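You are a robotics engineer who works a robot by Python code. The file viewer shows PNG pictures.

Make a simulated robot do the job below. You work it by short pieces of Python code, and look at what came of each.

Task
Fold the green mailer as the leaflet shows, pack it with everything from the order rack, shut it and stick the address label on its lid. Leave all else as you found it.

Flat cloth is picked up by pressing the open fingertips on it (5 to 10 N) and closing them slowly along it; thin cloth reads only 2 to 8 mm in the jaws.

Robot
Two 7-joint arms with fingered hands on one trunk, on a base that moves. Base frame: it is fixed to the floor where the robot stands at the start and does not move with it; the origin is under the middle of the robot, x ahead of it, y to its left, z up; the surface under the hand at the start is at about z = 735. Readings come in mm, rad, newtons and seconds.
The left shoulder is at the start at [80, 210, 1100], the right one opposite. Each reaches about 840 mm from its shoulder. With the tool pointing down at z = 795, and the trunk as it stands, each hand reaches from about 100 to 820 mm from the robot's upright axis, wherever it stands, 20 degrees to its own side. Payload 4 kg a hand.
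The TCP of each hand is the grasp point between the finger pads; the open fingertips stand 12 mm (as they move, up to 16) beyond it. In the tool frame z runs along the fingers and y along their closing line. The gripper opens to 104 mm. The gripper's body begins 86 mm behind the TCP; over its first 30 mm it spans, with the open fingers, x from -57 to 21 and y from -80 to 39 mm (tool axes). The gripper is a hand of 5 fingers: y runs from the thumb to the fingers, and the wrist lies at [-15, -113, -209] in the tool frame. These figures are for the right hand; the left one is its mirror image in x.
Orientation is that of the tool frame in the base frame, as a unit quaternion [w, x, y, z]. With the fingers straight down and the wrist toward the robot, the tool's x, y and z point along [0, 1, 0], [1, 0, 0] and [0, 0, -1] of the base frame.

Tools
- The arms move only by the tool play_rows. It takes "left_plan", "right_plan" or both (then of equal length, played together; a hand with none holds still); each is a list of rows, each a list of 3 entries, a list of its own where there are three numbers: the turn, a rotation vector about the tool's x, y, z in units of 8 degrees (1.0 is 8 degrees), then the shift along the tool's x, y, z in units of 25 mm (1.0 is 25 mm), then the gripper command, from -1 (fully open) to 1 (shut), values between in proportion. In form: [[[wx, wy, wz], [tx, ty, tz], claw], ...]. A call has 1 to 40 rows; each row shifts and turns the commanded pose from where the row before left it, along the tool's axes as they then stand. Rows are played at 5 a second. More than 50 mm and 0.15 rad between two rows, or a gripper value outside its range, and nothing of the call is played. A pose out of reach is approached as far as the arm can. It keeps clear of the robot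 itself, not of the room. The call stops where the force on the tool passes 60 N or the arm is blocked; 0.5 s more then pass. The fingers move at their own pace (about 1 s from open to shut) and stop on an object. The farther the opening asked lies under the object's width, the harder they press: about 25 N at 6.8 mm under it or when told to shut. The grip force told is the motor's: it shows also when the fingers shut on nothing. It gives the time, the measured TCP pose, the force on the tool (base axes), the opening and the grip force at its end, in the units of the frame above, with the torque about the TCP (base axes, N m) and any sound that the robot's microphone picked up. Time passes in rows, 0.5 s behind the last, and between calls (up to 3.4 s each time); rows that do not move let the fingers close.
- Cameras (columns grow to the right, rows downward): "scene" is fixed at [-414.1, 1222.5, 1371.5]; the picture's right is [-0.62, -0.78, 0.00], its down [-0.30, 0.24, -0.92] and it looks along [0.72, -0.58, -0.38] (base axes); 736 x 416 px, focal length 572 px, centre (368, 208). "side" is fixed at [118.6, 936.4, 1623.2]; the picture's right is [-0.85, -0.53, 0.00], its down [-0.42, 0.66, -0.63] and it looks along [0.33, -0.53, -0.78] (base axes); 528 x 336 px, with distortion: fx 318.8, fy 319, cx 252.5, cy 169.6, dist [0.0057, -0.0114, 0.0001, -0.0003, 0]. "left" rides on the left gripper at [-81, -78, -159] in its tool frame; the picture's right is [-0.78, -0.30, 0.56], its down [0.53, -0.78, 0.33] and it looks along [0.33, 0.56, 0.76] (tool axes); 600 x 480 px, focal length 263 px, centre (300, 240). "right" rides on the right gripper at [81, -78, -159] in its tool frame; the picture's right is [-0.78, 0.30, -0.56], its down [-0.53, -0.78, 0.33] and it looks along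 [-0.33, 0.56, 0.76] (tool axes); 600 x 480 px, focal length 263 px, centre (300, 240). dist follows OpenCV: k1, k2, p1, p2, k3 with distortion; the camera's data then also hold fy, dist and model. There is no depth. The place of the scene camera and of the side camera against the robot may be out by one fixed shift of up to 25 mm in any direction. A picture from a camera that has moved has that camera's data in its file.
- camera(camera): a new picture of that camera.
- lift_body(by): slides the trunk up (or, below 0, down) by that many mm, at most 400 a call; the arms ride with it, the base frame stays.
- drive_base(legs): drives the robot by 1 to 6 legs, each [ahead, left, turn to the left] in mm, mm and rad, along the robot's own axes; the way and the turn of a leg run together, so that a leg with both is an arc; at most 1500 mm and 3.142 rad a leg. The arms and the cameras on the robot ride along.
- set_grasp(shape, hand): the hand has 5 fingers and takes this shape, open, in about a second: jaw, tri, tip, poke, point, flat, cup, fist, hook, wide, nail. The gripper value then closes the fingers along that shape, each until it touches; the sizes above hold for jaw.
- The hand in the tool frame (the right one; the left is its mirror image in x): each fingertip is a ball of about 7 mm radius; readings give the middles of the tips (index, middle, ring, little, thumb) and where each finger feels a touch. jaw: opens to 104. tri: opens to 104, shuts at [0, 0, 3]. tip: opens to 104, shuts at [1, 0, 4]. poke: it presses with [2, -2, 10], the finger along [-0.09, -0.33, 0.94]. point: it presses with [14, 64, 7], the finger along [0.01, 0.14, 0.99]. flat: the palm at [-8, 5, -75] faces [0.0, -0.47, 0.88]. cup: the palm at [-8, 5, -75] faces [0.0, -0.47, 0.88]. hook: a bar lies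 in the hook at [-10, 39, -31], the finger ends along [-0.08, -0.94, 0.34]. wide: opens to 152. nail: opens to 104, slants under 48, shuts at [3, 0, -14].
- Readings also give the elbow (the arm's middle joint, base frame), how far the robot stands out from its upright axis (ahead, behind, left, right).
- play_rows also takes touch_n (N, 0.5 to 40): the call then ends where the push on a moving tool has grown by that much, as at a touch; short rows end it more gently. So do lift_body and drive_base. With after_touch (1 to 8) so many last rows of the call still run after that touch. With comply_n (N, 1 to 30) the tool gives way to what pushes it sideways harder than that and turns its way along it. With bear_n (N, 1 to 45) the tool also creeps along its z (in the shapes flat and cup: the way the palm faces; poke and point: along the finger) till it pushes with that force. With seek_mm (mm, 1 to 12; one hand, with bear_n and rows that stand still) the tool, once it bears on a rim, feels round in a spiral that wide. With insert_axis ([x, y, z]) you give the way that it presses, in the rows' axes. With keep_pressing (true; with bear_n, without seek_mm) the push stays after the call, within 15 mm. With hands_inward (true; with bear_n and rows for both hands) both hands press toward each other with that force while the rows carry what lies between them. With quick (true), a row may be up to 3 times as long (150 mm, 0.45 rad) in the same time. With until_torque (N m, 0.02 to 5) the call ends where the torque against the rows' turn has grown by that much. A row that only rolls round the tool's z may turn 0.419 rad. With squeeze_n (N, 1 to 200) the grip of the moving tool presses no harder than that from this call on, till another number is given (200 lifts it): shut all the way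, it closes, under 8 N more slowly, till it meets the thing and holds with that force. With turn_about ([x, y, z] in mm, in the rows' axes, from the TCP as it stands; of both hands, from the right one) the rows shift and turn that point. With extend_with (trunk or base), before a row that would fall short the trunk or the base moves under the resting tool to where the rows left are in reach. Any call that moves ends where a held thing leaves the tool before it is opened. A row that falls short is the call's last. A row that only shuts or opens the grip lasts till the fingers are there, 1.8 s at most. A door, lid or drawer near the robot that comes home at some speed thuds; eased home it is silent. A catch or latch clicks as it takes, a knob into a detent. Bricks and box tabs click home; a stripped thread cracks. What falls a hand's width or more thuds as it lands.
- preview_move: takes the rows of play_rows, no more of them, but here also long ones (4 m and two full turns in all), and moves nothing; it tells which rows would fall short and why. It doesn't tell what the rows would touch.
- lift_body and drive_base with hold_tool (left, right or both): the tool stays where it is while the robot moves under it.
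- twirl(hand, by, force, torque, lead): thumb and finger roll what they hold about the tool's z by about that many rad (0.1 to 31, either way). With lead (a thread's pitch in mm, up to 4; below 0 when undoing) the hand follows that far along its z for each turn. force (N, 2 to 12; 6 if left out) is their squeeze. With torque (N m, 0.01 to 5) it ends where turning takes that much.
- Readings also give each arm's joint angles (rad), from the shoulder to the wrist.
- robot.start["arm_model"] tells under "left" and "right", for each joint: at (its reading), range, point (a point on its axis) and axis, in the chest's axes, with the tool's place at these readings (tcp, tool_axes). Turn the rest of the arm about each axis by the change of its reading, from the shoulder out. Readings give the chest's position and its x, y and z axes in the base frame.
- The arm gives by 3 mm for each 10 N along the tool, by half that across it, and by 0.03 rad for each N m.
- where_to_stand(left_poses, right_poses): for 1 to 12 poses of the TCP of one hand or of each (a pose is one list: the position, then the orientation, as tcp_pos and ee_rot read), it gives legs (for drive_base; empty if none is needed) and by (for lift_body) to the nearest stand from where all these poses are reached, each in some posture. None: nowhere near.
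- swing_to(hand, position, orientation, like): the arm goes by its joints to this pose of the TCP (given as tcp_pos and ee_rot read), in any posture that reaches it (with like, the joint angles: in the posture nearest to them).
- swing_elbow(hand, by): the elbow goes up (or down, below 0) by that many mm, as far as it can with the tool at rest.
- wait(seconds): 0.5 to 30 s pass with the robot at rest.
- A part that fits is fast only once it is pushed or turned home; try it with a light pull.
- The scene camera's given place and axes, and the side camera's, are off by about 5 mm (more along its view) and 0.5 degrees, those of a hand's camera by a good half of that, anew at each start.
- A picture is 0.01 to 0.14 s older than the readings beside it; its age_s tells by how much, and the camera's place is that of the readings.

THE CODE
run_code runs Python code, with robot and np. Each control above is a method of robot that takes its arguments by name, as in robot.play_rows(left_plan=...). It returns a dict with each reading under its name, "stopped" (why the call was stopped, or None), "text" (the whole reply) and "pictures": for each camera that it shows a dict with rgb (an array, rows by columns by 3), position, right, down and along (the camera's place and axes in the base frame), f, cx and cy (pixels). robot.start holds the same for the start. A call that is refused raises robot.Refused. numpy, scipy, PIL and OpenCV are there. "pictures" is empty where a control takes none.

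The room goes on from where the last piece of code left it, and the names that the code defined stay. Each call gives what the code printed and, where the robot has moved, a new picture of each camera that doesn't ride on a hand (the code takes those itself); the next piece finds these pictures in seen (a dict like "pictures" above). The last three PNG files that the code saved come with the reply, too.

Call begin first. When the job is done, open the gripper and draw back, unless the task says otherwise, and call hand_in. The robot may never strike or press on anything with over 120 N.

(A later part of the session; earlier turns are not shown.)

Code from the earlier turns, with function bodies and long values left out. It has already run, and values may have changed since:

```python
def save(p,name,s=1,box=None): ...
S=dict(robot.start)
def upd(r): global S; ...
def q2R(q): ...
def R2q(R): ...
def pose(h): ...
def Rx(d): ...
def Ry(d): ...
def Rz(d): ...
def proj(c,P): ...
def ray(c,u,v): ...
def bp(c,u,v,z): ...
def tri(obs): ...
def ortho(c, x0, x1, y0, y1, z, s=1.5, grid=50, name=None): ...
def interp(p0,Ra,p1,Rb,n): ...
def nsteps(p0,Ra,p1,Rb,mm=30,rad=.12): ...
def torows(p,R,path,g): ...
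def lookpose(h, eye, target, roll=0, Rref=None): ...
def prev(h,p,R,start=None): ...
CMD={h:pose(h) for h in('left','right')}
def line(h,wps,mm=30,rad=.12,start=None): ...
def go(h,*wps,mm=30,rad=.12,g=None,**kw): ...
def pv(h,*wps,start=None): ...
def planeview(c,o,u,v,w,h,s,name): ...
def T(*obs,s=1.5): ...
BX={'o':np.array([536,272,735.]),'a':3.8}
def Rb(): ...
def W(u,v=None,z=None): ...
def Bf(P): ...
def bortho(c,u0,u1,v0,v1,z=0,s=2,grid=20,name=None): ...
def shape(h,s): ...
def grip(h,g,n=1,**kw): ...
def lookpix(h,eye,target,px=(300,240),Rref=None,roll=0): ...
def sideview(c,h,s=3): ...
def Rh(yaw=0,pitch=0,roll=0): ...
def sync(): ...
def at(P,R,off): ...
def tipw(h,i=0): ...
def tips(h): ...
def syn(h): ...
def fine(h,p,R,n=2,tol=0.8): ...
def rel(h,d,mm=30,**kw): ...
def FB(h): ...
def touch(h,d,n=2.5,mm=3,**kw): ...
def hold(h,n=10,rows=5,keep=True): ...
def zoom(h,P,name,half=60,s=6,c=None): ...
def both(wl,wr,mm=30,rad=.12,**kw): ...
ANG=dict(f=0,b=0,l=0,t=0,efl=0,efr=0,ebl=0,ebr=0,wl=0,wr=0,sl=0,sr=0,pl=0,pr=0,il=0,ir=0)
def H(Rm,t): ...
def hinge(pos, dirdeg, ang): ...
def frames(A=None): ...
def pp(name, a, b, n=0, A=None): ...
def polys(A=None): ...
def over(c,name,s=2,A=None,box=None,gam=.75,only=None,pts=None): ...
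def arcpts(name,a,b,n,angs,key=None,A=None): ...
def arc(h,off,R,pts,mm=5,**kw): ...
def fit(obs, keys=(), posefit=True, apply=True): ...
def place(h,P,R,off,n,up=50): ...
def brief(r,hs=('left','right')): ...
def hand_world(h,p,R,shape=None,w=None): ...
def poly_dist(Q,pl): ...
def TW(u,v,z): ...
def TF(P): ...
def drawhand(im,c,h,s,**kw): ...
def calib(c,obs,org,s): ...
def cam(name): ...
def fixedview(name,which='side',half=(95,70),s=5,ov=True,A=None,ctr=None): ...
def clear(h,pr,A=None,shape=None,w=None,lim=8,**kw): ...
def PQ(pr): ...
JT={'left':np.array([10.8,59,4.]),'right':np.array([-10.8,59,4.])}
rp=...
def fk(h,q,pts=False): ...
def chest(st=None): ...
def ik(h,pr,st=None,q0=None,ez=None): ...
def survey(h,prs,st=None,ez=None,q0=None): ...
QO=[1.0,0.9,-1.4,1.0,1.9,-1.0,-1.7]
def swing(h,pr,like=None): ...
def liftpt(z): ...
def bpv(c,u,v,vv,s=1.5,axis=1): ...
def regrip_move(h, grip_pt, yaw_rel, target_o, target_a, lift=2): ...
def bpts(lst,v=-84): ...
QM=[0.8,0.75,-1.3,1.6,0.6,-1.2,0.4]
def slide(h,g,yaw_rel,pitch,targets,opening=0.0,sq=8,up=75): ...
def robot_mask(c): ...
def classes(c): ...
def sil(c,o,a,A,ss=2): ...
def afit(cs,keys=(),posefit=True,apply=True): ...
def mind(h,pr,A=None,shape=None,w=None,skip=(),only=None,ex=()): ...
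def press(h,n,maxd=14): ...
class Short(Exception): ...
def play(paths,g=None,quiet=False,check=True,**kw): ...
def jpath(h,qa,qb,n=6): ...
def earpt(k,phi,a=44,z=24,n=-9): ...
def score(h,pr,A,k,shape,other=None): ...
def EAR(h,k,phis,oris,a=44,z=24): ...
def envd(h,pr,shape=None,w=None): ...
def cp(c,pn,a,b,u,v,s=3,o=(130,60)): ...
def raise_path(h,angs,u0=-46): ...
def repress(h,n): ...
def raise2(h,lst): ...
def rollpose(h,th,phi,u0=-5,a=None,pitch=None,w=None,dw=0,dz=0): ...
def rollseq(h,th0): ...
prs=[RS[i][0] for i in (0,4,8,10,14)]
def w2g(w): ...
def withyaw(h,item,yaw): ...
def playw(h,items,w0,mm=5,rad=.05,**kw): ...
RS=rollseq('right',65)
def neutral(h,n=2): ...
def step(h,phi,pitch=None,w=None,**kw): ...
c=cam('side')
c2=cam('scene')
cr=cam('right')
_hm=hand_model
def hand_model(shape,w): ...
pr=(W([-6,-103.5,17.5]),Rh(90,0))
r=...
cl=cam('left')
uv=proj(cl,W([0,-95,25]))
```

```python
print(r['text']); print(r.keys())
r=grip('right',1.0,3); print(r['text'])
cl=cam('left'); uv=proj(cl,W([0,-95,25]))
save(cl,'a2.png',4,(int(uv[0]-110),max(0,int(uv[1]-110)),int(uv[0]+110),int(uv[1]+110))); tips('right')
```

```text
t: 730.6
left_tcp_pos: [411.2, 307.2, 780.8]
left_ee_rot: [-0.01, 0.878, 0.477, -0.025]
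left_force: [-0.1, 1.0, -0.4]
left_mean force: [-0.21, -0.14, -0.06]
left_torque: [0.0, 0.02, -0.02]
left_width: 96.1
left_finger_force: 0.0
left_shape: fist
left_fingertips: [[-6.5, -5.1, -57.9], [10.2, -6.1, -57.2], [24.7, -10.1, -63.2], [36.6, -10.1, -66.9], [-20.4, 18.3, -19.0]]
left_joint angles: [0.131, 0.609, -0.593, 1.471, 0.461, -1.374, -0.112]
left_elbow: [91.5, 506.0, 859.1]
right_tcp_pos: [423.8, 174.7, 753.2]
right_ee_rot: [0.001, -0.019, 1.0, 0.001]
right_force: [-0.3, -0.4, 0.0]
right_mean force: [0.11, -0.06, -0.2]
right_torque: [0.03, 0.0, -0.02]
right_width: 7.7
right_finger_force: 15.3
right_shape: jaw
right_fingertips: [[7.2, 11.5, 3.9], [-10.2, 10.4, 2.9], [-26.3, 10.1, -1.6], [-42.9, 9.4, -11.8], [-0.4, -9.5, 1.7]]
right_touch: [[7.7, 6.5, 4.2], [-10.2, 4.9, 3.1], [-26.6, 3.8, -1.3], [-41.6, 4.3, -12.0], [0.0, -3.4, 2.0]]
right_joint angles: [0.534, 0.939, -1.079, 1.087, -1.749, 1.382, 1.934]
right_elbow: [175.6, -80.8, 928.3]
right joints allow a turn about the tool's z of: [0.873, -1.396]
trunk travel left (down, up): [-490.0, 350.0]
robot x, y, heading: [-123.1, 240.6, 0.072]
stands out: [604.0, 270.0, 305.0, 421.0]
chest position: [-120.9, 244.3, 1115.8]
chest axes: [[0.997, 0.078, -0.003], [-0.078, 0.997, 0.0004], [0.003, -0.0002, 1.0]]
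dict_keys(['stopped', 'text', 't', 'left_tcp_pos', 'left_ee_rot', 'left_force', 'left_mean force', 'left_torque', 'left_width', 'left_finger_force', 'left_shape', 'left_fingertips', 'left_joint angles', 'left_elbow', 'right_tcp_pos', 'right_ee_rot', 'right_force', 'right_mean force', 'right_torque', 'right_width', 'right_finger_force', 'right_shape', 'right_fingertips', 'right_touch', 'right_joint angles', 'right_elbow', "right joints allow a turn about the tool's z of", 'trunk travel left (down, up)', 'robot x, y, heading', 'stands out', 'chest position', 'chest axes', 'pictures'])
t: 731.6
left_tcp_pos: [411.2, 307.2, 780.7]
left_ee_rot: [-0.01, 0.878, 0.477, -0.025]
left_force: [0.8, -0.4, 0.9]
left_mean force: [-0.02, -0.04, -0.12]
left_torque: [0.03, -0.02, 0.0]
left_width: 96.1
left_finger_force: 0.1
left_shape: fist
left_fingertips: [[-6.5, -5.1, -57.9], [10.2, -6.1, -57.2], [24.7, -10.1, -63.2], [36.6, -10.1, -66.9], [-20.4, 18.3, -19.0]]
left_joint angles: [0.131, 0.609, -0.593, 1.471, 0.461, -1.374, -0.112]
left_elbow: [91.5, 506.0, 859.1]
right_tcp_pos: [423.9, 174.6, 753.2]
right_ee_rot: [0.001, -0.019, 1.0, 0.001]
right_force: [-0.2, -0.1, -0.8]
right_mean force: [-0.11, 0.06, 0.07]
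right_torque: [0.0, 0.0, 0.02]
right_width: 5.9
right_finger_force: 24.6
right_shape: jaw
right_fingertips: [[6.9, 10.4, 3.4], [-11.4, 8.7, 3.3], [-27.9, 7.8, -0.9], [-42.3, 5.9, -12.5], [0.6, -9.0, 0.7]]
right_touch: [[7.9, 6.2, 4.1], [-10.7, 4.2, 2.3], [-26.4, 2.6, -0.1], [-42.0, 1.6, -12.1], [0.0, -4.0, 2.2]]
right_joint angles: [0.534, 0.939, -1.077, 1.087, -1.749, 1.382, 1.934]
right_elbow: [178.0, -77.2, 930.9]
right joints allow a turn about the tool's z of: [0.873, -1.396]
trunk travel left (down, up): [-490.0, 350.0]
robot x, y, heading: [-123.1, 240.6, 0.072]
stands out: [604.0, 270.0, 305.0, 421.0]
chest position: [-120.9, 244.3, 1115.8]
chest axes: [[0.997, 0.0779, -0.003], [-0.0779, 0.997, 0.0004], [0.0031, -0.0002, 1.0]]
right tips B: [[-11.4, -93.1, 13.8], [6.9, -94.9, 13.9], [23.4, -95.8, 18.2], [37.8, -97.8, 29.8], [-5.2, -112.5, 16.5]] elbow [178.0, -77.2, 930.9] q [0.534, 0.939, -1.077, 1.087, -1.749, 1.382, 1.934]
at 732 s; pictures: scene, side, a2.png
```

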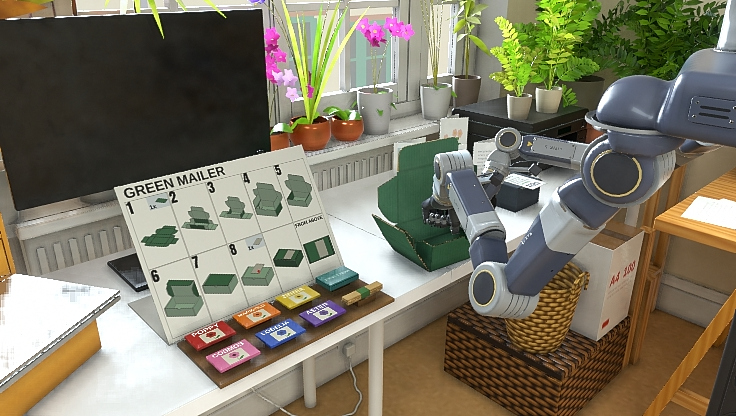

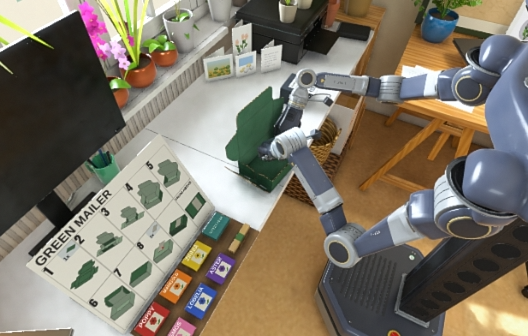

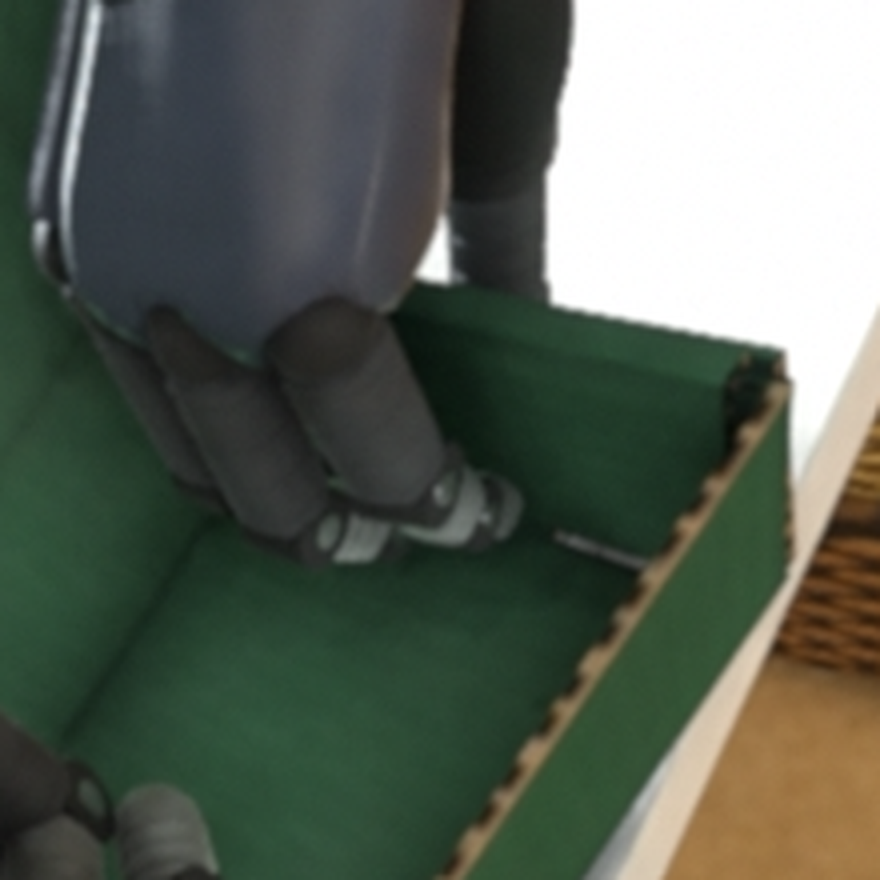

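```python
_upd=upd
KNOWN=('t:','left_tcp','left_ee','left_force','left_mean','left_torque','left_width','left_finger','left_shape','left_touch','left_joint','left_elbow','right_tcp','right_ee','right_force','right_mean','right_torque','right_width','right_finger','right_shape','right_touch','right_joint','right_elbow','trunk travel','robot x','stands out','chest ','left joints','right joints','stopped in row')
def upd(r):
    for l in r['text'].split('\n'):
        if l and not l.startswith(KNOWN): print('  !!',l)
    return _upd(r)
for w in (12,20,30): r=grip('right',w2g(w),1)
brief(r); 
rel('right',[0,0,75],mm=10,quiet=True); rel('right',[0,-30,20],quiet=True)
c=cam('side'); c2=cam('scene'); cr=cam('right'); cl=cam('left')
ANG.update(pr=90,ir=90)
BX['a']-=7; BX['o']=W([13,0,0])
afit([c,c2,cr,cl],['sl','l']); afit([c,c2,cr,cl],['sl','l'])
over(cr,'a1.png',1.6); over(cl,'a2.png',1.6)
uv=proj(cl,W([0,-95,25]))
save(cl,'a3.png',5,(int(uv[0]-100),max(0,int(uv[1]-70)),int(uv[0]+100),int(uv[1]+70)))
```

```text
!! heard: click, click
t=734 stop= | left F=[0.0, 0.6, -1.3] w=96.1 ff=0.1 | right F=[-0.2, -0.6, -0.1] w=26.7 ff=0.0
afit shift [-3.4  6.8  1.5] {'sl': 61.6, 'l': 5.3} cost 9139->4416
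box in table frame [-102.    18.9    0. ] yaw -3.2
afit shift [0. 0. 0.] {'sl': 61.6, 'l': 5.3} cost 4387->4387
box in table frame [-102.    18.9    0. ] yaw -3.2
at 737 s; pictures: scene, side, a1.png, a2.png, a3.png
```

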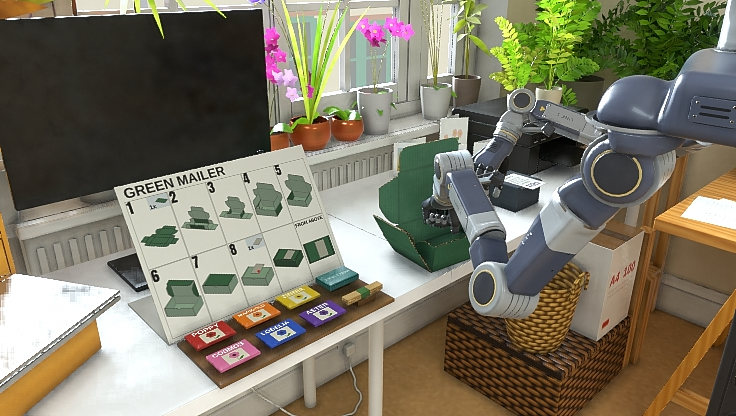

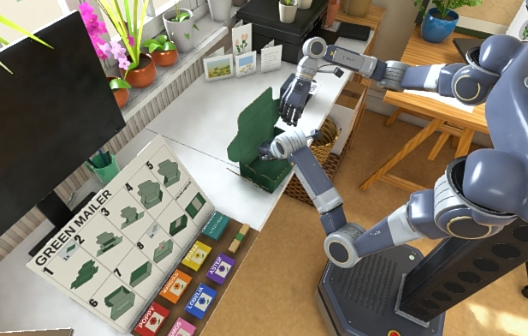

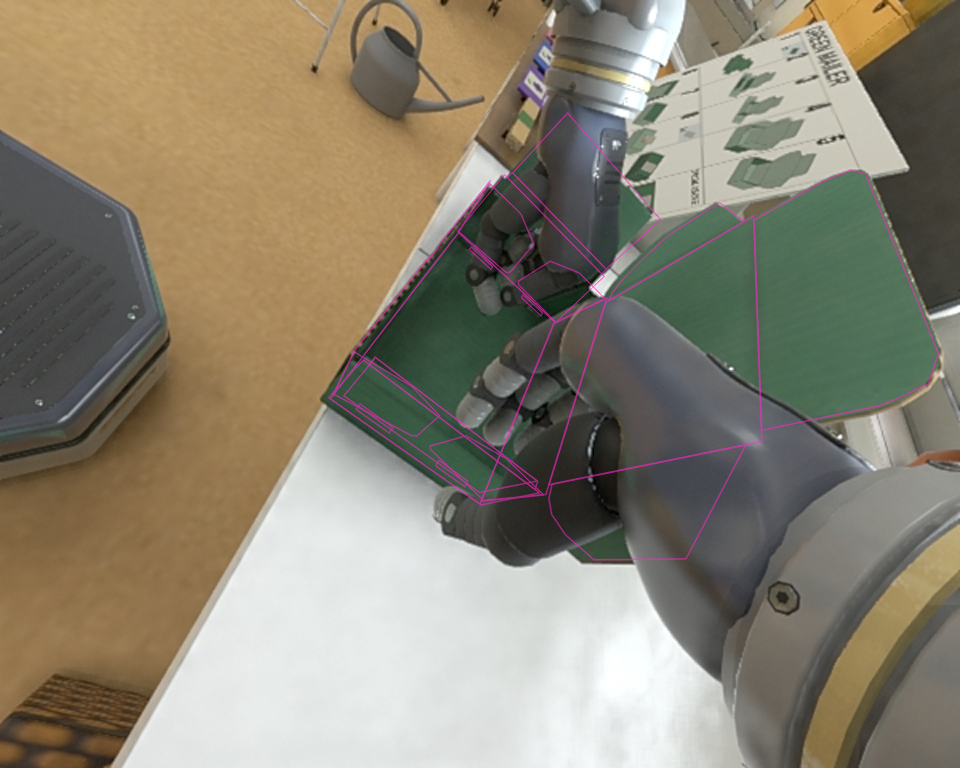

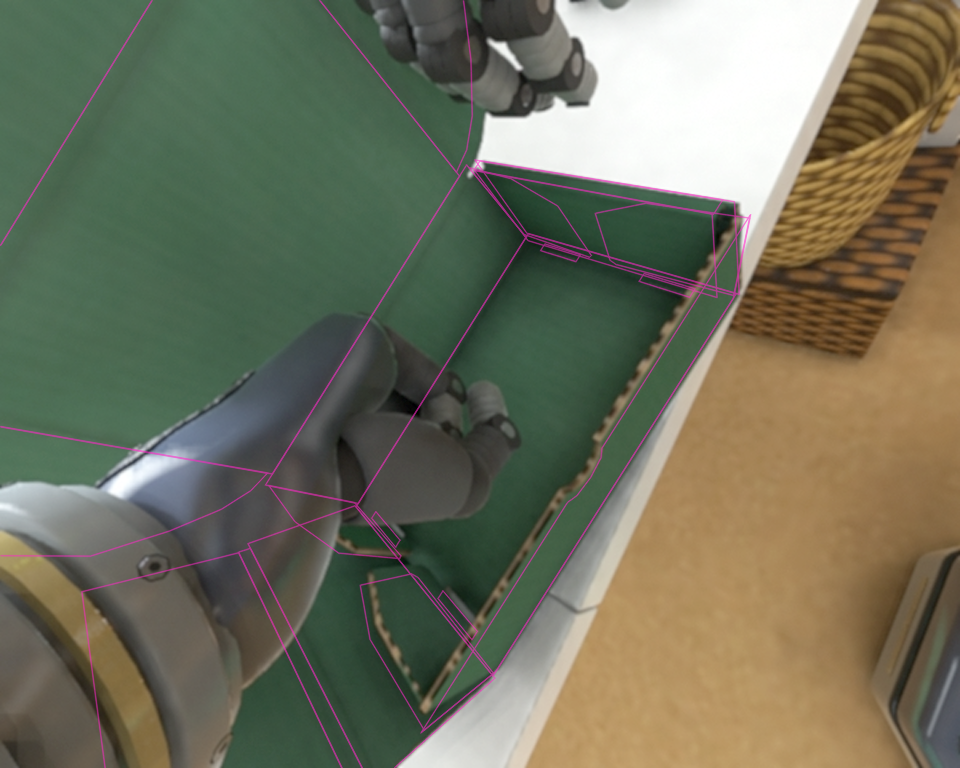

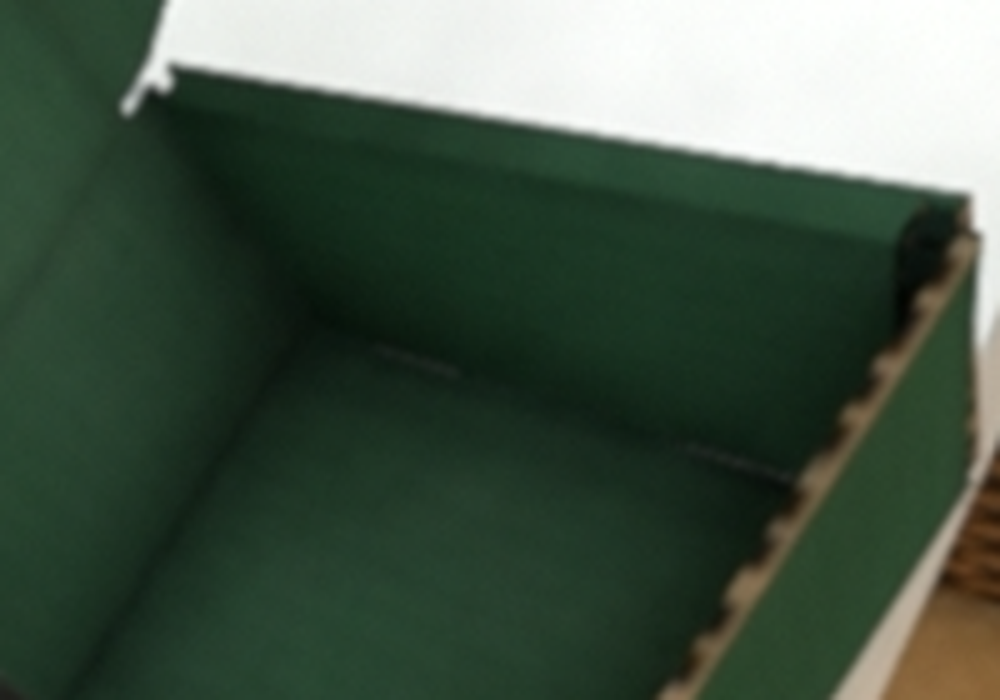

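```python
syn('left')
go('left',(W([-20,35,110]),Rh(-25,5)),(W([-130,130,150]),Rh(-20,10)))
def boxmove(h,ut,vt,yaw,dz=1.5,mm=8):
    # rigidly carry the box (held by h) to a table-frame pose
    syn(h); p,R=CMD[h]; o=BX['o'].copy(); o2=TW(ut,vt,0); D=Rz(yaw-BX['a'])
    p2=o2+D@(p-o); up=np.array([0,0,dz])
    r=go(h,(p+up,R),(p2+up,D@R),(p2,D@R),mm=mm,rad=.04)
    BX['o']=o2; BX['a']=yaw; return r
g0=(W([0,-104.5,100]),Rh(90,0)); g1=(W([0,-104.5,38]),Rh(90,0))
go('right',g0,quiet=True); fine('right',*g0); go('right',g1,mm=8,touch_n=4,quiet=True)
r=grip('right',1.0,4,squeeze_n=10); brief(r,['right']); tips('right')
boxmove('right',-105,-35,4.0)
c=cam('side'); c2=cam('scene'); cr=cam('right'); cl=cam('left')
afit([c,c2,cr,cl],['sl','l']);afit([c,c2,cr,cl],['sl','l'])
over(cl,'a2.png',1.6); over(c2,'a3.png',4,None,(370,110,580,300))
```

```text
t=740 stop= | left F=[0.2, 0.4, 0.7] w=96.1 ff=0.1
  err left [0.8 1.  1. ] [ 0.003 -0.008 -0.002]
t=747 stop= | right F=[-0.4, -0.6, 0.3] w=2.6 ff=9.6
  | right_touch: [[6.0, -0.1, 3.8], [-9.7, -1.4, 4.0], [-26.4, -5.5, 1.3], -, [0.1, -9.8, 3.3]]
right tips B: [[-6.8, -97.5, 32.8], [7.5, -99.6, 32.7], [25.4, -100.9, 35.9], [40.7, -101.7, 48.1], [-4.0, -117.0, 34.1]] elbow [174.9, -82.4, 930.7] q [0.541, 0.949, -1.068, 1.159, -1.78, 1.365, 2.08]
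t=749 stop= | right F=[0.3, -0.7, 0.6] w=2.4 ff=9.9
  | right_touch: [[6.1, 0.6, 4.1], [-10.6, -2.1, 3.9], [-26.7, -3.6, 1.2], -, [-1.9, -9.7, 3.6]]
  err right [1.1 0.8 1. ] [ 0.006  0.    -0.006]
afit shift [18.4 -1.5 -7.8] {'sl': 53.0, 'l': 6.7} cost 22354->3304
box in table frame [-86.6 -36.4   0. ] yaw -3.8
afit shift [0. 0. 0.] {'sl': 53.0, 'l': 6.7} cost 3203->3203
box in table frame [-86.6 -36.4   0. ] yaw -3.8
at 749 s; pictures: scene, side, a2.png, a3.png
```

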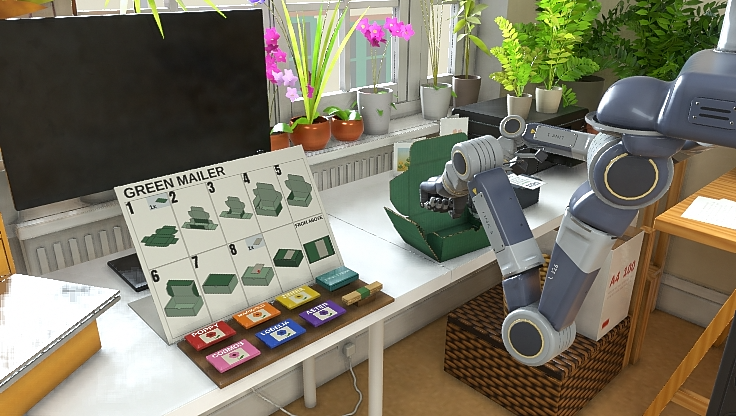

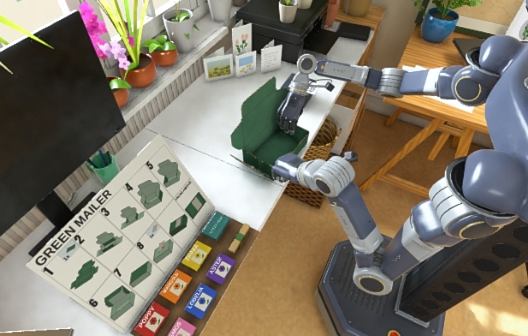

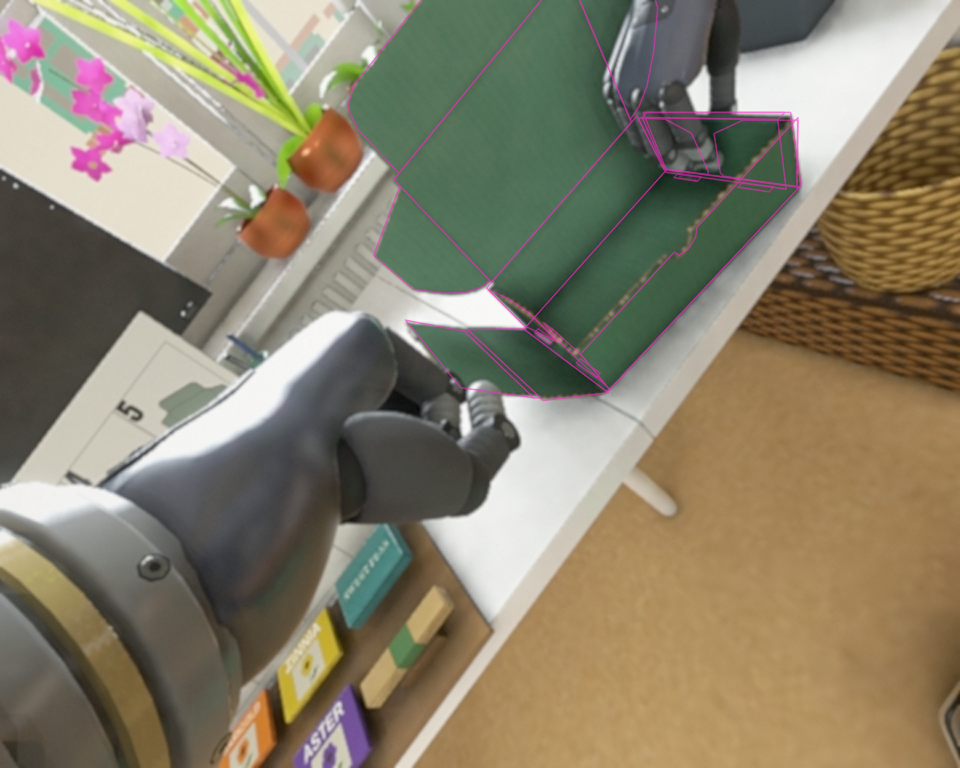

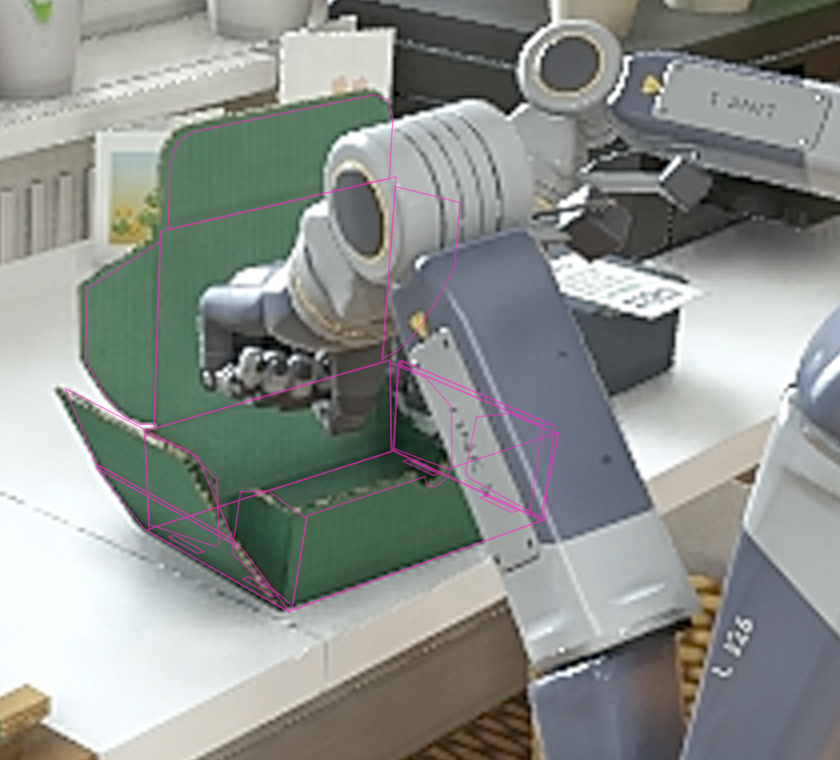

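```python
boxmove('right',-102,-35,3.8)
for w in (10,16,22,30): grip('right',w2g(w),1)
rel('right',[0,0,65],mm=10,quiet=True)
rel('right',[-40,-30,40],quiet=True)
ANG.update(f=89,b=88,l=0,efr=90,ebr=90)
c=cam('side'); c2=cam('scene'); cr=cam('right'); cl=cam('left')
afit([c,c2,cr,cl],['sl','l','t']);afit([c,c2,cr,cl],['sl','l','b','il','wl','wr'])
over(cr,'a1.png',1.6); over(cl,'a2.png',1.6); over(c2,'a3.png',4,None,(370,110,580,300)); print(ANG)
```

```text
t=751 stop= | right F=[-0.7, 0.7, -0.7] w=1.0 ff=9.7
  | right_touch: [[6.0, 0.6, 4.5], [-10.6, -1.7, 3.7], [-27.2, -5.0, -0.4], -, [-1.4, -10.0, 3.2]]
  err right [ 0.3 -0.7  1.2] [-0.008 -0.001  0.001]
afit shift [ 2.3  2.3 -1.9] {'sl': 52.6, 'l': 0.0, 't': 3.4} cost 5171->3786
box in table frame [-99.7 -32.7   0. ] yaw 1.9
afit shift [0. 0. 0.] {'sl': 54.2, 'l': -0.4, 'b': 88.0, 'il': 3.0, 'wl': 0.0, 'wr': 9.5} cost 3780->3678
box in table frame [-99.7 -32.7   0. ] yaw 1.9
{'f': 89, 'b': 88.0, 'l': -0.35, 't': 3.3499999999999996, 'efl': 95, 'efr': 90, 'ebl': 95, 'ebr': 90, 'wl': 0.0, 'wr': 9.549999999999999, 'sl': 54.15, 'sr': 90, 'pl': 3, 'pr': 90, 'il': 3.0, 'ir': 90}
at 757 s; pictures: scene, side, a1.png, a2.png, a3.png
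```

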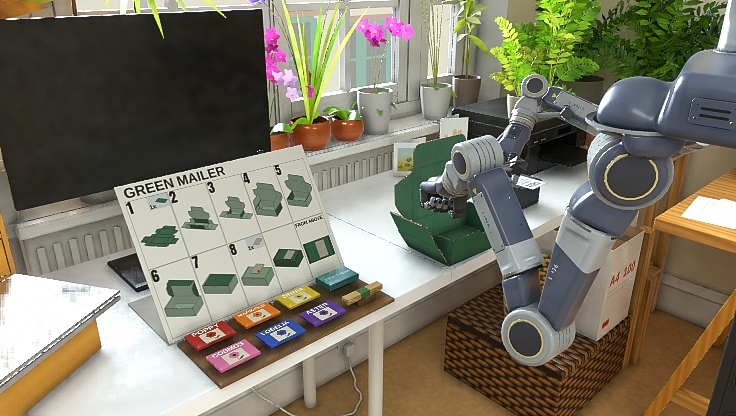

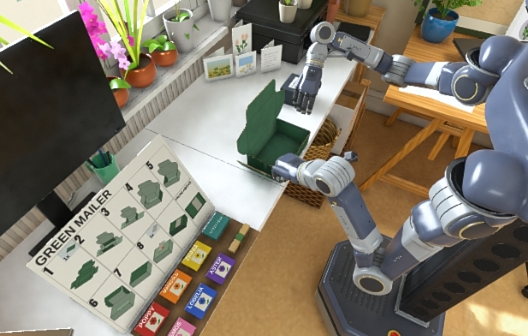

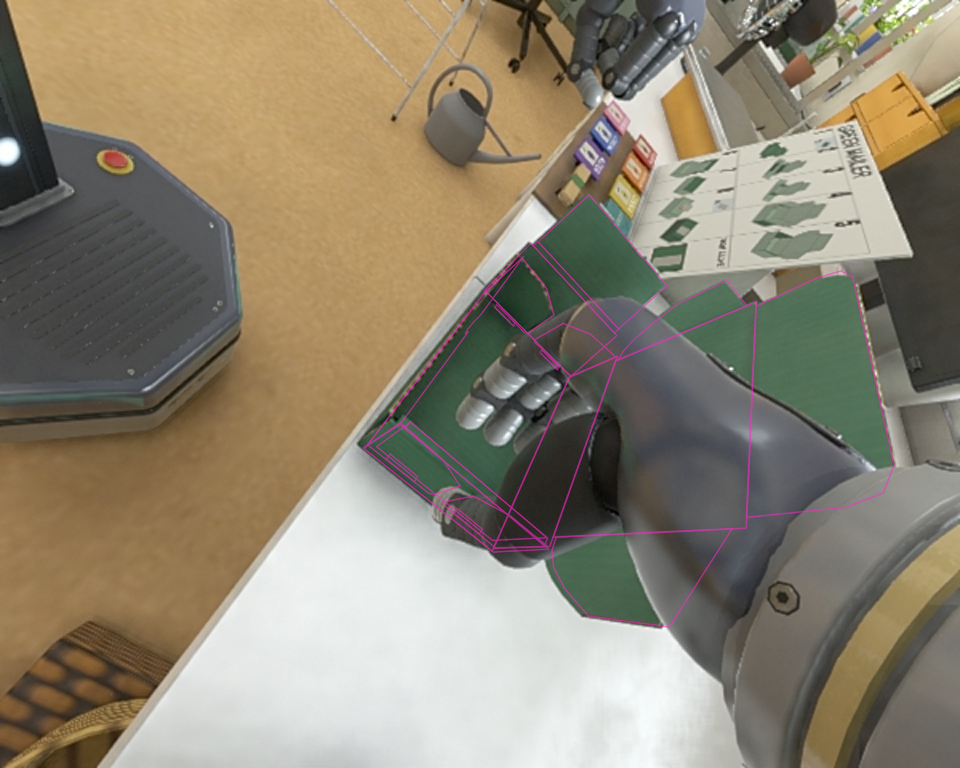

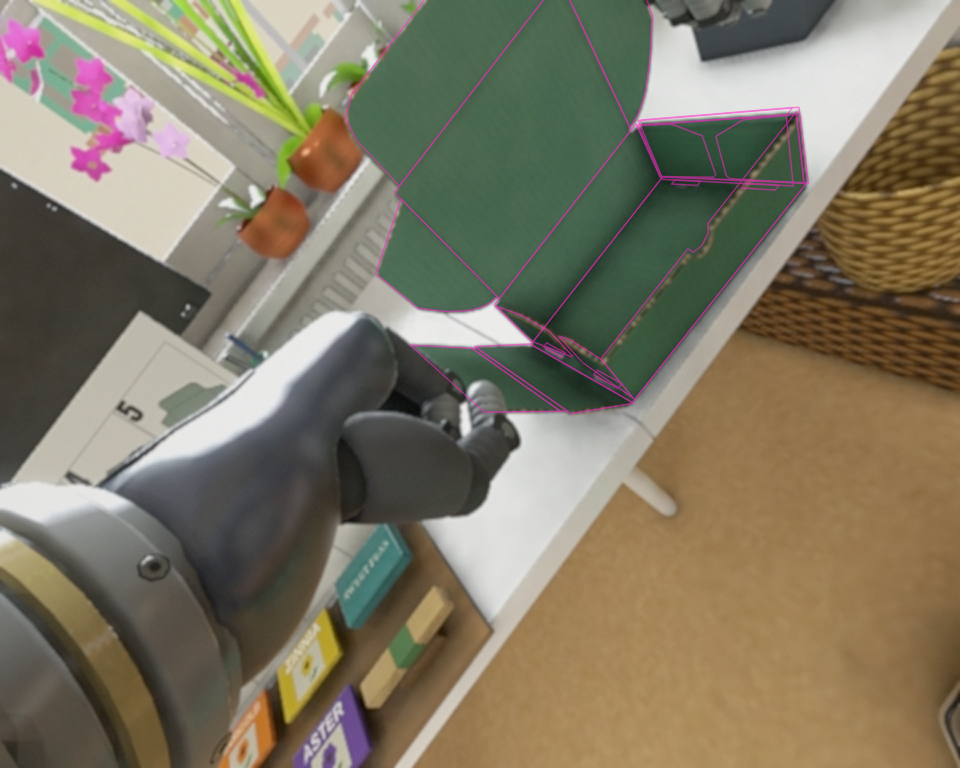

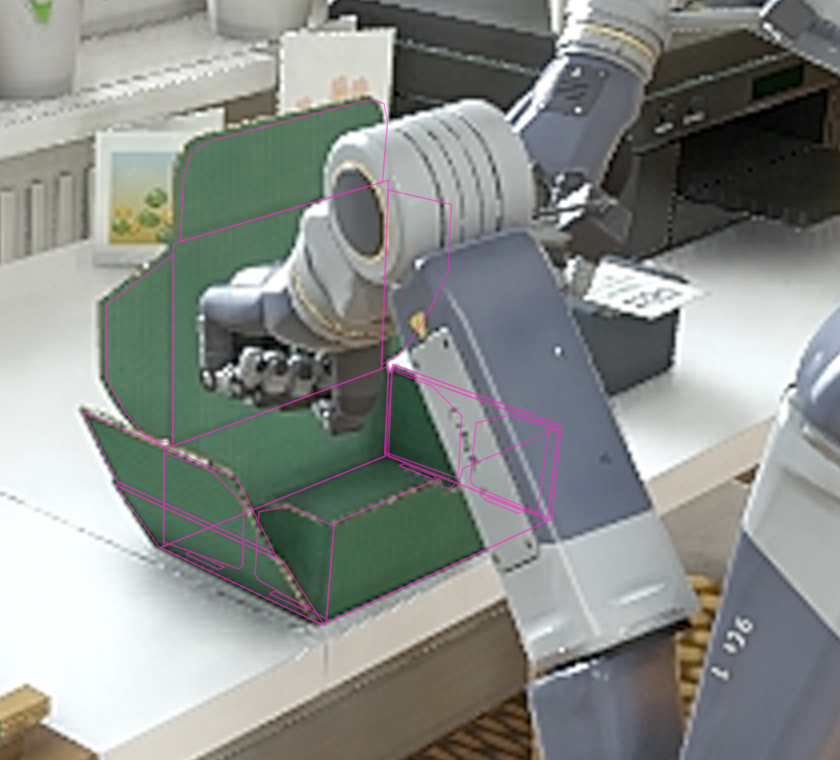

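```python
grip('right',-1,3,squeeze_n=200)
hr=at(W([-10,-25,9]),Rh(0,0),JT['right'])
print(clear('right',hr,shape='jaw',w=104,lim=20))
up=(hr[0]+[0,0,110],hr[1])
pv('right',(W([-70,-90,135]),Rh(45,0)),up,hr)
go('right',(W([-70,-90,135]),Rh(45,0)),up)
go('right',(hr[0]+[0,0,40],hr[1]),quiet=True)
fine('right',hr[0]+[0,0,10],hr[1]); tips('right')
press('right',20); neutral('right'); repress('right',20); tips('right')
RS=rollseq('left',57); rp=pose('right')
for pr,w,A in RS[:9]:
    print(A,'w%.0f'%w,clear('left',pr,A,'jaw',w,lim=25,other=(*rp,'jaw',95)))
prs=[RS[i][0] for i in (0,4,8,10,14)]
print(S['left_joint angles'])
qa=survey('left',prs,q0=S['left_joint angles']); qb=survey('left',prs,q0=QO)
```

```text
base/middle:-0 TABLE/middle:2
11 right hand would fall short: row 7, 8, 9, 10, 11 (row 7: joint 5, 7 at its end (1 is at the shoulder); short by 10.0 mm and 0.087 rad; another posture of the arm reaches the last pose; with extend_with the robot looks for a place from which the rows are in reach)
Traceback (most recent call last):
  File "code124", line 7, in <module>
    go('right',(W([-70,-90,135]),Rh(45,0)),up)
    ~~^^^^^^^^^^^^^^^^^^^^^^^^^^^^^^^^^^^^^^^^
  File "code5", line 37, in go
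    return play({h:line(h,wps,mm,rad)},g=None if g is None else {h:g},**kw)
  File "code68", line 12, in play
    if 'every row is in reach' not in t: raise Short(t.split('\n')[0])
                                         ^^^^^^^^^^^^^^^^^^^^^^^^^^^^^
Short: right hand would fall short: row 11, 12, 13, 14, 15 (row 11: joint 5, 7 at its end (1 is at the shoulder); short by 4.0 mm and 0.035 rad; another posture of the arm reaches the last pose; with extend_with the robot looks for a place from which the rows are in reach)
at 763 s; pictures: scene, side
```

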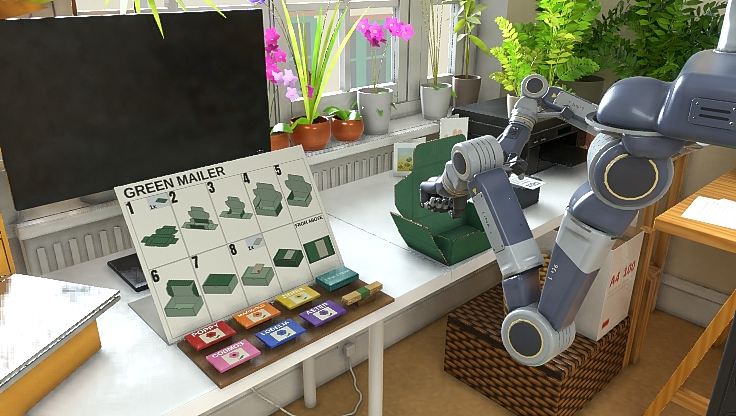

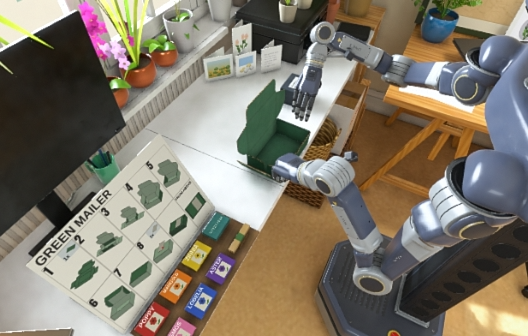

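```python
fa=(W([-190,-200,200]),Rh(60,10))
pv('right',(W([-120,-170,170]),Rh(80,5)),fa)
go('right',(W([-120,-170,170]),Rh(80,5)),fa); tips('right')
fb=(W([-170,-170,200]),Rh(30,10))
q=survey('right',[fb,up,hr],q0=QM)
jpath('right',np.array(S['right_joint angles']),q[0])
```

```text
4 every row is in reach
t=766 stop= | right F=[0.9, 0.5, 0.0] w=95.4 ff=0.1
  err right [-1.4 -2.1  3. ] [ 0.001 -0.002 -0.001]
right tips B: [[-168.1, -149.1, 210.6], [-152.0, -156.9, 209.2], [-137.4, -164.8, 213.7], [-127.8, -177.3, 231.6], [-220.7, -252.2, 192.1]] elbow [5.7, -169.9, 898.7] q [1.41, 0.812, -0.895, 2.068, -1.559, 1.747, 2.567]
   right err 0 q [ 1.38  0.81 -1.07  2.33  1.11 -1.57  0.06] elbow [  10. -169.  899.] sw 201
   right err 0 q [ 0.42  0.93 -1.21  1.84  0.38 -1.72  1.01] elbow [186. -58. 928.] sw 333
   right err 0 q [ 0.55  0.73 -1.44  1.71  0.17 -1.43  1.05] elbow [138. -68. 887.] sw 364
   tcp [253.  23. 938.] elbow [   5. -168.  897.] wrist [ 195. -115. 1124.]
   tcp [ 278.  124. 1102.] elbow [   6. -168.  897.] wrist [ 190.  -97. 1124.]
   tcp [ 298.   84. 1254.] elbow [   7. -169.  898.] wrist [ 184.  -80. 1124.]
   tcp [ 371.   -3. 1247.] elbow [   8. -169.  898.] wrist [ 177.  -64. 1124.]
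   tcp [ 399.    2. 1090.] elbow [   9. -169.  898.] wrist [ 168.  -48. 1123.]
   tcp [276.  57. 936.] elbow [  10. -169.  899.] wrist [ 158.  -34. 1122.]
at 766 s; pictures: scene, side
```

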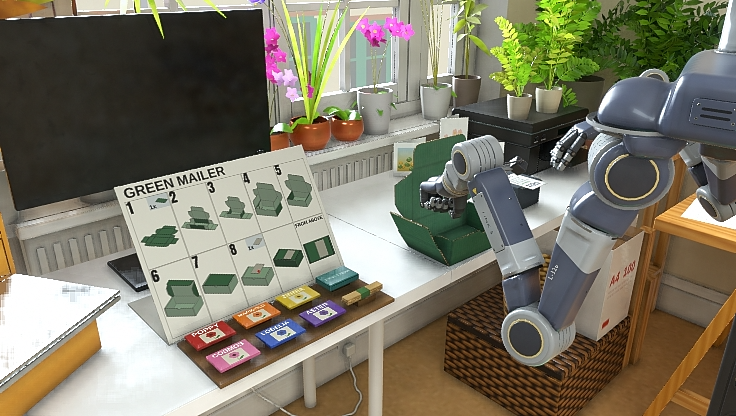

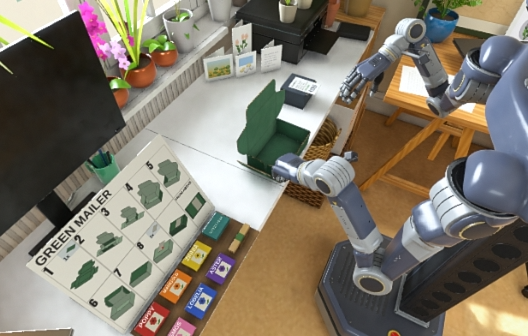

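```python
def qpose(h,q):
    c,Rc=chest(); p,R,P=fk(h,np.array(q)); return (c+Rc@p,Rc@R)
def flip(h,qt):
    q0=np.array(S[h+'_joint angles']); qt=np.array(qt)
    try: swing(h,qpose(h,qt),qt); return
    except robot.Refused as e: print('refused',e)
    for t in (.33,.66,1):
        qm=q0*(1-t)+qt*t; swing(h,qpose(h,qm),qm)
flip('right',q[0])
```

```text
t=774 stop= | right F=[0.5, 0.3, 0.1] w=95.4 ff=0.1
right tips B: [[-123.8, -136.6, 207.7], [-113.7, -151.4, 206.3], [-105.1, -165.5, 210.8], [-103.0, -181.1, 228.7], [-220.8, -199.7, 188.8]] elbow [-13.3, -204.5, 937.3] q [1.508, 0.967, -1.222, 2.337, 1.189, -1.391, 0.119]
at 774 s; pictures: scene, side
```

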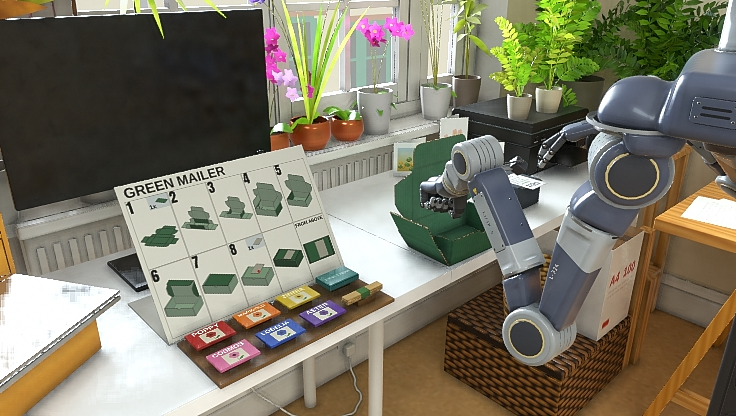

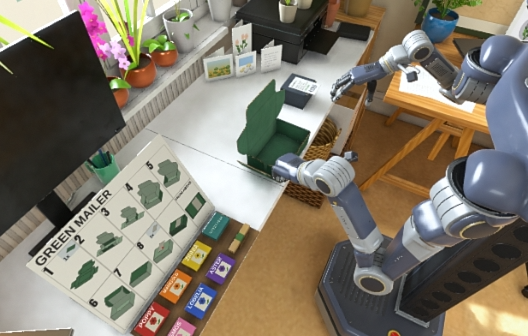

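```python
go('left',(W([-90,230,160]),Rh(-45,15)))
shape('left','jaw'); grip('left',w2g(58),3)
go('right',up)
go('right',(hr[0]+[0,0,40],hr[1]),quiet=True)
fine('right',hr[0]+[0,0,10],hr[1]); tips('right')
press('right',20); neutral('right'); repress('right',20); tips('right')
RS=rollseq('left',57); rp=pose('right')
for pr,w,A in RS[:9]:
    print(A,'w%.0f'%w,clear('left',pr,A,'jaw',w,lim=25,other=(*rp,'jaw',95)))
prs=[RS[i][0] for i in (0,4,8,10,14)]
print(S['left_joint angles'])
qa=survey('left',prs,q0=S['left_joint angles']); qb=survey('left',prs,q0=QO)
```

```text
t=777 stop= | left F=[0.1, 0.1, -0.3] w=96.1 ff=0.0
  err left [-1.   0.2  2.3] [-0.004 -0.002 -0.001]
t=781 stop= | right F=[-0.0, -0.9, -0.6] w=95.4 ff=0.0
  err right [0.2 1.5 0.6] [ 0.003  0.006 -0.002]
right tips B: [[-8.9, -7.2, 20.0], [-7.9, -25.0, 18.5], [-6.6, -41.6, 22.9], [-9.3, -56.1, 41.6], [-126.0, -13.3, 22.0]] elbow [160.8, -80.5, 915.6] q [0.564, 0.85, -1.534, 1.738, 0.269, -1.44, 1.15]
t=786 stop=stopped in row 8 (right hand): the force on the tool changed by as muc | right F=[-0.1, 0.0, 0.2] w=95.4 ff=0.0
  err right [ 0.1 -3.2  7. ] [ 0.001 -0.001  0.   ]
press right [-5.3 -0.6 18.6] depth 13.1 [-6.7 -8.3 11.2]
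neutral right [-4.6 -0.9 17.7]
repress right [-4.6 -0.9 17.7]
right tips B: [[-10.1, -8.3, 11.4], [-8.3, -24.7, 10.5], [-8.1, -42.7, 14.2], [-11.6, -57.3, 32.8], [-127.2, -14.1, 8.8]] elbow [150.2, -83.6, 911.1] q [0.592, 0.806, -1.576, 1.726, 0.185, -1.389, 1.169]
{'sl': 48, 'pl': 0.0, 'il': 0.0} w62 il/index:-9 RACK/thumb:21
{'sl': 57, 'pl': 0.0, 'il': 0.0} w62 il/middle:-9
{'sl': 65, 'pl': 1.5, 'il': 1.5} w62 il/middle:-5
{'sl': 80, 'pl': 6.0, 'il': 6.0} w61 il/middle:-1 wl/little:24
{'sl': 88, 'pl': 12.5, 'il': 12.5} w60 il/middle:-1 wl/little:22
{'sl': 90, 'pl': 22.5, 'il': 22.5} w58 il/middle:-1 sl/thumb:19 pl/thumb:19 wl/little:21 l/little:25
{'sl': 90, 'pl': 30.0, 'il': 30.0} w57 il/middle:-1 sl/thumb:11 pl/thumb:12 efl/thumb:20 wl/little:21 ebl/thumb:23 l/little:23
{'sl': 90, 'pl': 37.5, 'il': 37.5} w56 il/middle:-1 sl/thumb:5 pl/thumb:10 efl/thumb:14 ebl/thumb:16 wl/little:20 l/little:22
{'sl': 90, 'pl': 45.0, 'il': 45.0} w54 il/middle:-1 sl/thumb:2 efl/thumb:10 pl/thumb:12 ebl/thumb:13 wl/little:20 l/little:21
[0.611, 0.513, -0.351, 1.887, 0.951, -1.686, -0.618]
   left err 0 q [ 0.35  1.1  -0.06  0.11  1.3  -1.86 -2.01] elbow [172. 565. 961.] sw 597
   left err 0 q [ 0.18  0.88 -0.01  0.64  1.38 -1.77 -1.66] elbow [147. 512. 907.] sw 557
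   left err 0 q [ 0.09  0.84 -0.11  0.78  1.22 -1.65 -1.55] elbow [143. 495. 899.] sw 539
   left err 0 q [ 0.06  0.86 -0.24  0.88  1.02 -1.62 -1.4 ] elbow [150. 492. 905.] sw 526
   left err 0 q [ 0.06  0.88 -0.32  0.89  0.89 -1.62 -1.34] elbow [154. 492. 910.] sw 524
   left err 0 q [ 0.4   1.13 -1.06  0.11  2.28 -1.8  -2.02] elbow [166. 595. 978.] sw 597
   left err 0 q [ 0.48  1.02 -1.08  0.64  2.26 -1.5  -1.73] elbow [141. 604. 950.] sw 557
   left err 0 q [ 0.43  1.05 -1.19  0.78  2.1  -1.3  -1.58] elbow [151. 599. 959.] sw 539
   left err 0 q [ 0.4   1.16 -1.33  0.88  1.92 -1.21 -1.36] elbow [169. 600. 989.] sw 526
   left err 0 q [ 0.37  1.22 -1.42  0.89  1.82 -1.2  -1.25] elbow [ 180.  596. 1007.] sw 524
at 791 s; pictures: scene, side
```

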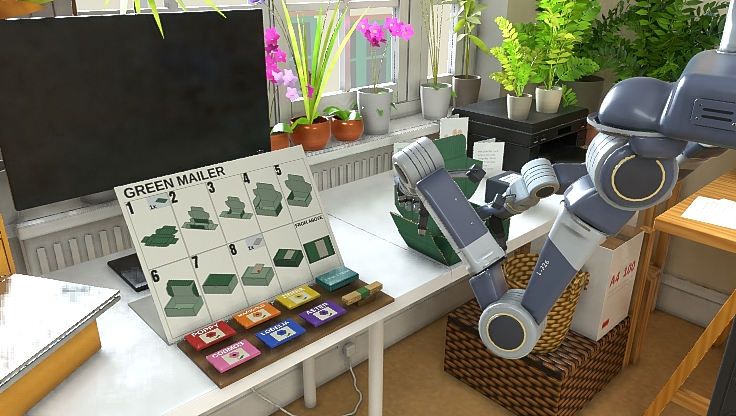

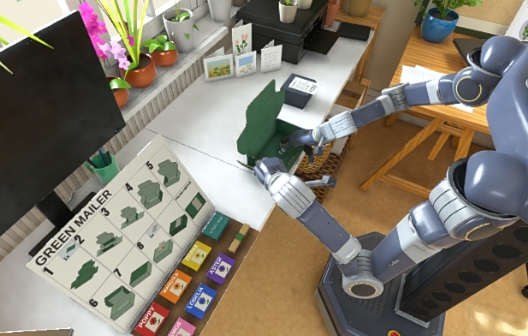

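```python
st,w,A=withyaw('left',rollpose('left',44,0,pitch=42,w=58),72)
st_up=(st[0]+Rb()@[-15,8,70],Rh(-65,30))
print(clear('left',st,None,'jaw',58,lim=25),'|',clear('left',st_up,None,'jaw',58,lim=25))
pv('left',st_up,st)
go('left',st_up); go('left',st,mm=10); tips('left')
seq=[(52,0,42,74),(60,0,42,77),(70,3,42,82),(80,12,42,87),(88,25,42,90),(90,45,40,90),(90,60,37,90)]
items=[withyaw('left',rollpose('left',th,phi,pitch=pt,w=58,u0=-3),y) for th,phi,pt,y in seq]
r=playw('left',items,58,mm=5); tips('left'); print(FB('right'))
ANG.update(items[-1][2]); ANG.update(efl=90,ebl=90)
cr=cam('right'); cl=cam('left'); c2=cam('scene'); c=cam('side')
afit([c,c2,cr,cl],['l'])
over(cr,'a1.png',1.6); over(cl,'a2.png',1.6); tips('left')
```

```text
il/index:17 RACK/thumb:19 TABLE/thumb:22 | il/index:25
5 every row is in reach
t=795 stop= | left F=[0.3, -0.3, -0.4] w=57.8 ff=0.1
  | right_touch: [-, [-10.1, 61.4, 11.0], -, -, -]
  err left [-1.6  0.7  2.2] [-0.007 -0.001  0.007]
t=797 stop= | left F=[-1.1, -0.5, -0.6] w=57.8 ff=0.2
  | right_touch: [-, [-10.3, 61.9, 11.0], -, -, -]
  err left [-2.5  0.9  0.7] [-0.005  0.     0.003]
left tips B: [[-13.1, 197.1, 77.3], [3.4, 203.0, 77.5], [18.0, 210.0, 80.6], [29.3, 221.8, 86.7], [-24.1, 251.2, 29.2]] elbow [77.8, 555.3, 863.8] q [0.508, 0.658, -0.223, 0.887, 1.515, -1.628, -1.621]
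t=805 stop= | left F=[-0.5, 1.5, 1.2] w=60.2 ff=0.1
  | left_touch: [[-10.2, 41.4, 12.1], -, -, -, -]
  | right_touch: [-, [-10.3, 61.7, 10.9], -, -, -]
  err left [0.2 0.8 4. ] [-0.006 -0.003  0.002]
left tips B: [[-8.7, 68.9, 107.0], [8.5, 70.0, 106.6], [24.4, 71.8, 109.9], [38.9, 79.0, 116.7], [-2.5, 128.3, 63.0]] elbow [141.1, 528.7, 904.3] q [0.229, 0.852, -0.328, 0.749, 1.539, -1.62, -1.585]
[-1.2 -0.2 16.8]
afit shift [-0.4 -0.4 -0.4] {'l': -2.1} cost 4957->4590
box in table frame [-100.1  -33.     0. ] yaw 1.5
left tips B: [[-8.8, 69.2, 107.0], [8.4, 70.4, 106.6], [24.4, 72.3, 109.9], [38.8, 79.6, 116.7], [-2.9, 128.6, 63.0]] elbow [141.1, 528.7, 904.3] q [0.229, 0.852, -0.328, 0.749, 1.539, -1.62, -1.585]
at 805 s; pictures: scene, side, a1.png, a2.png
```

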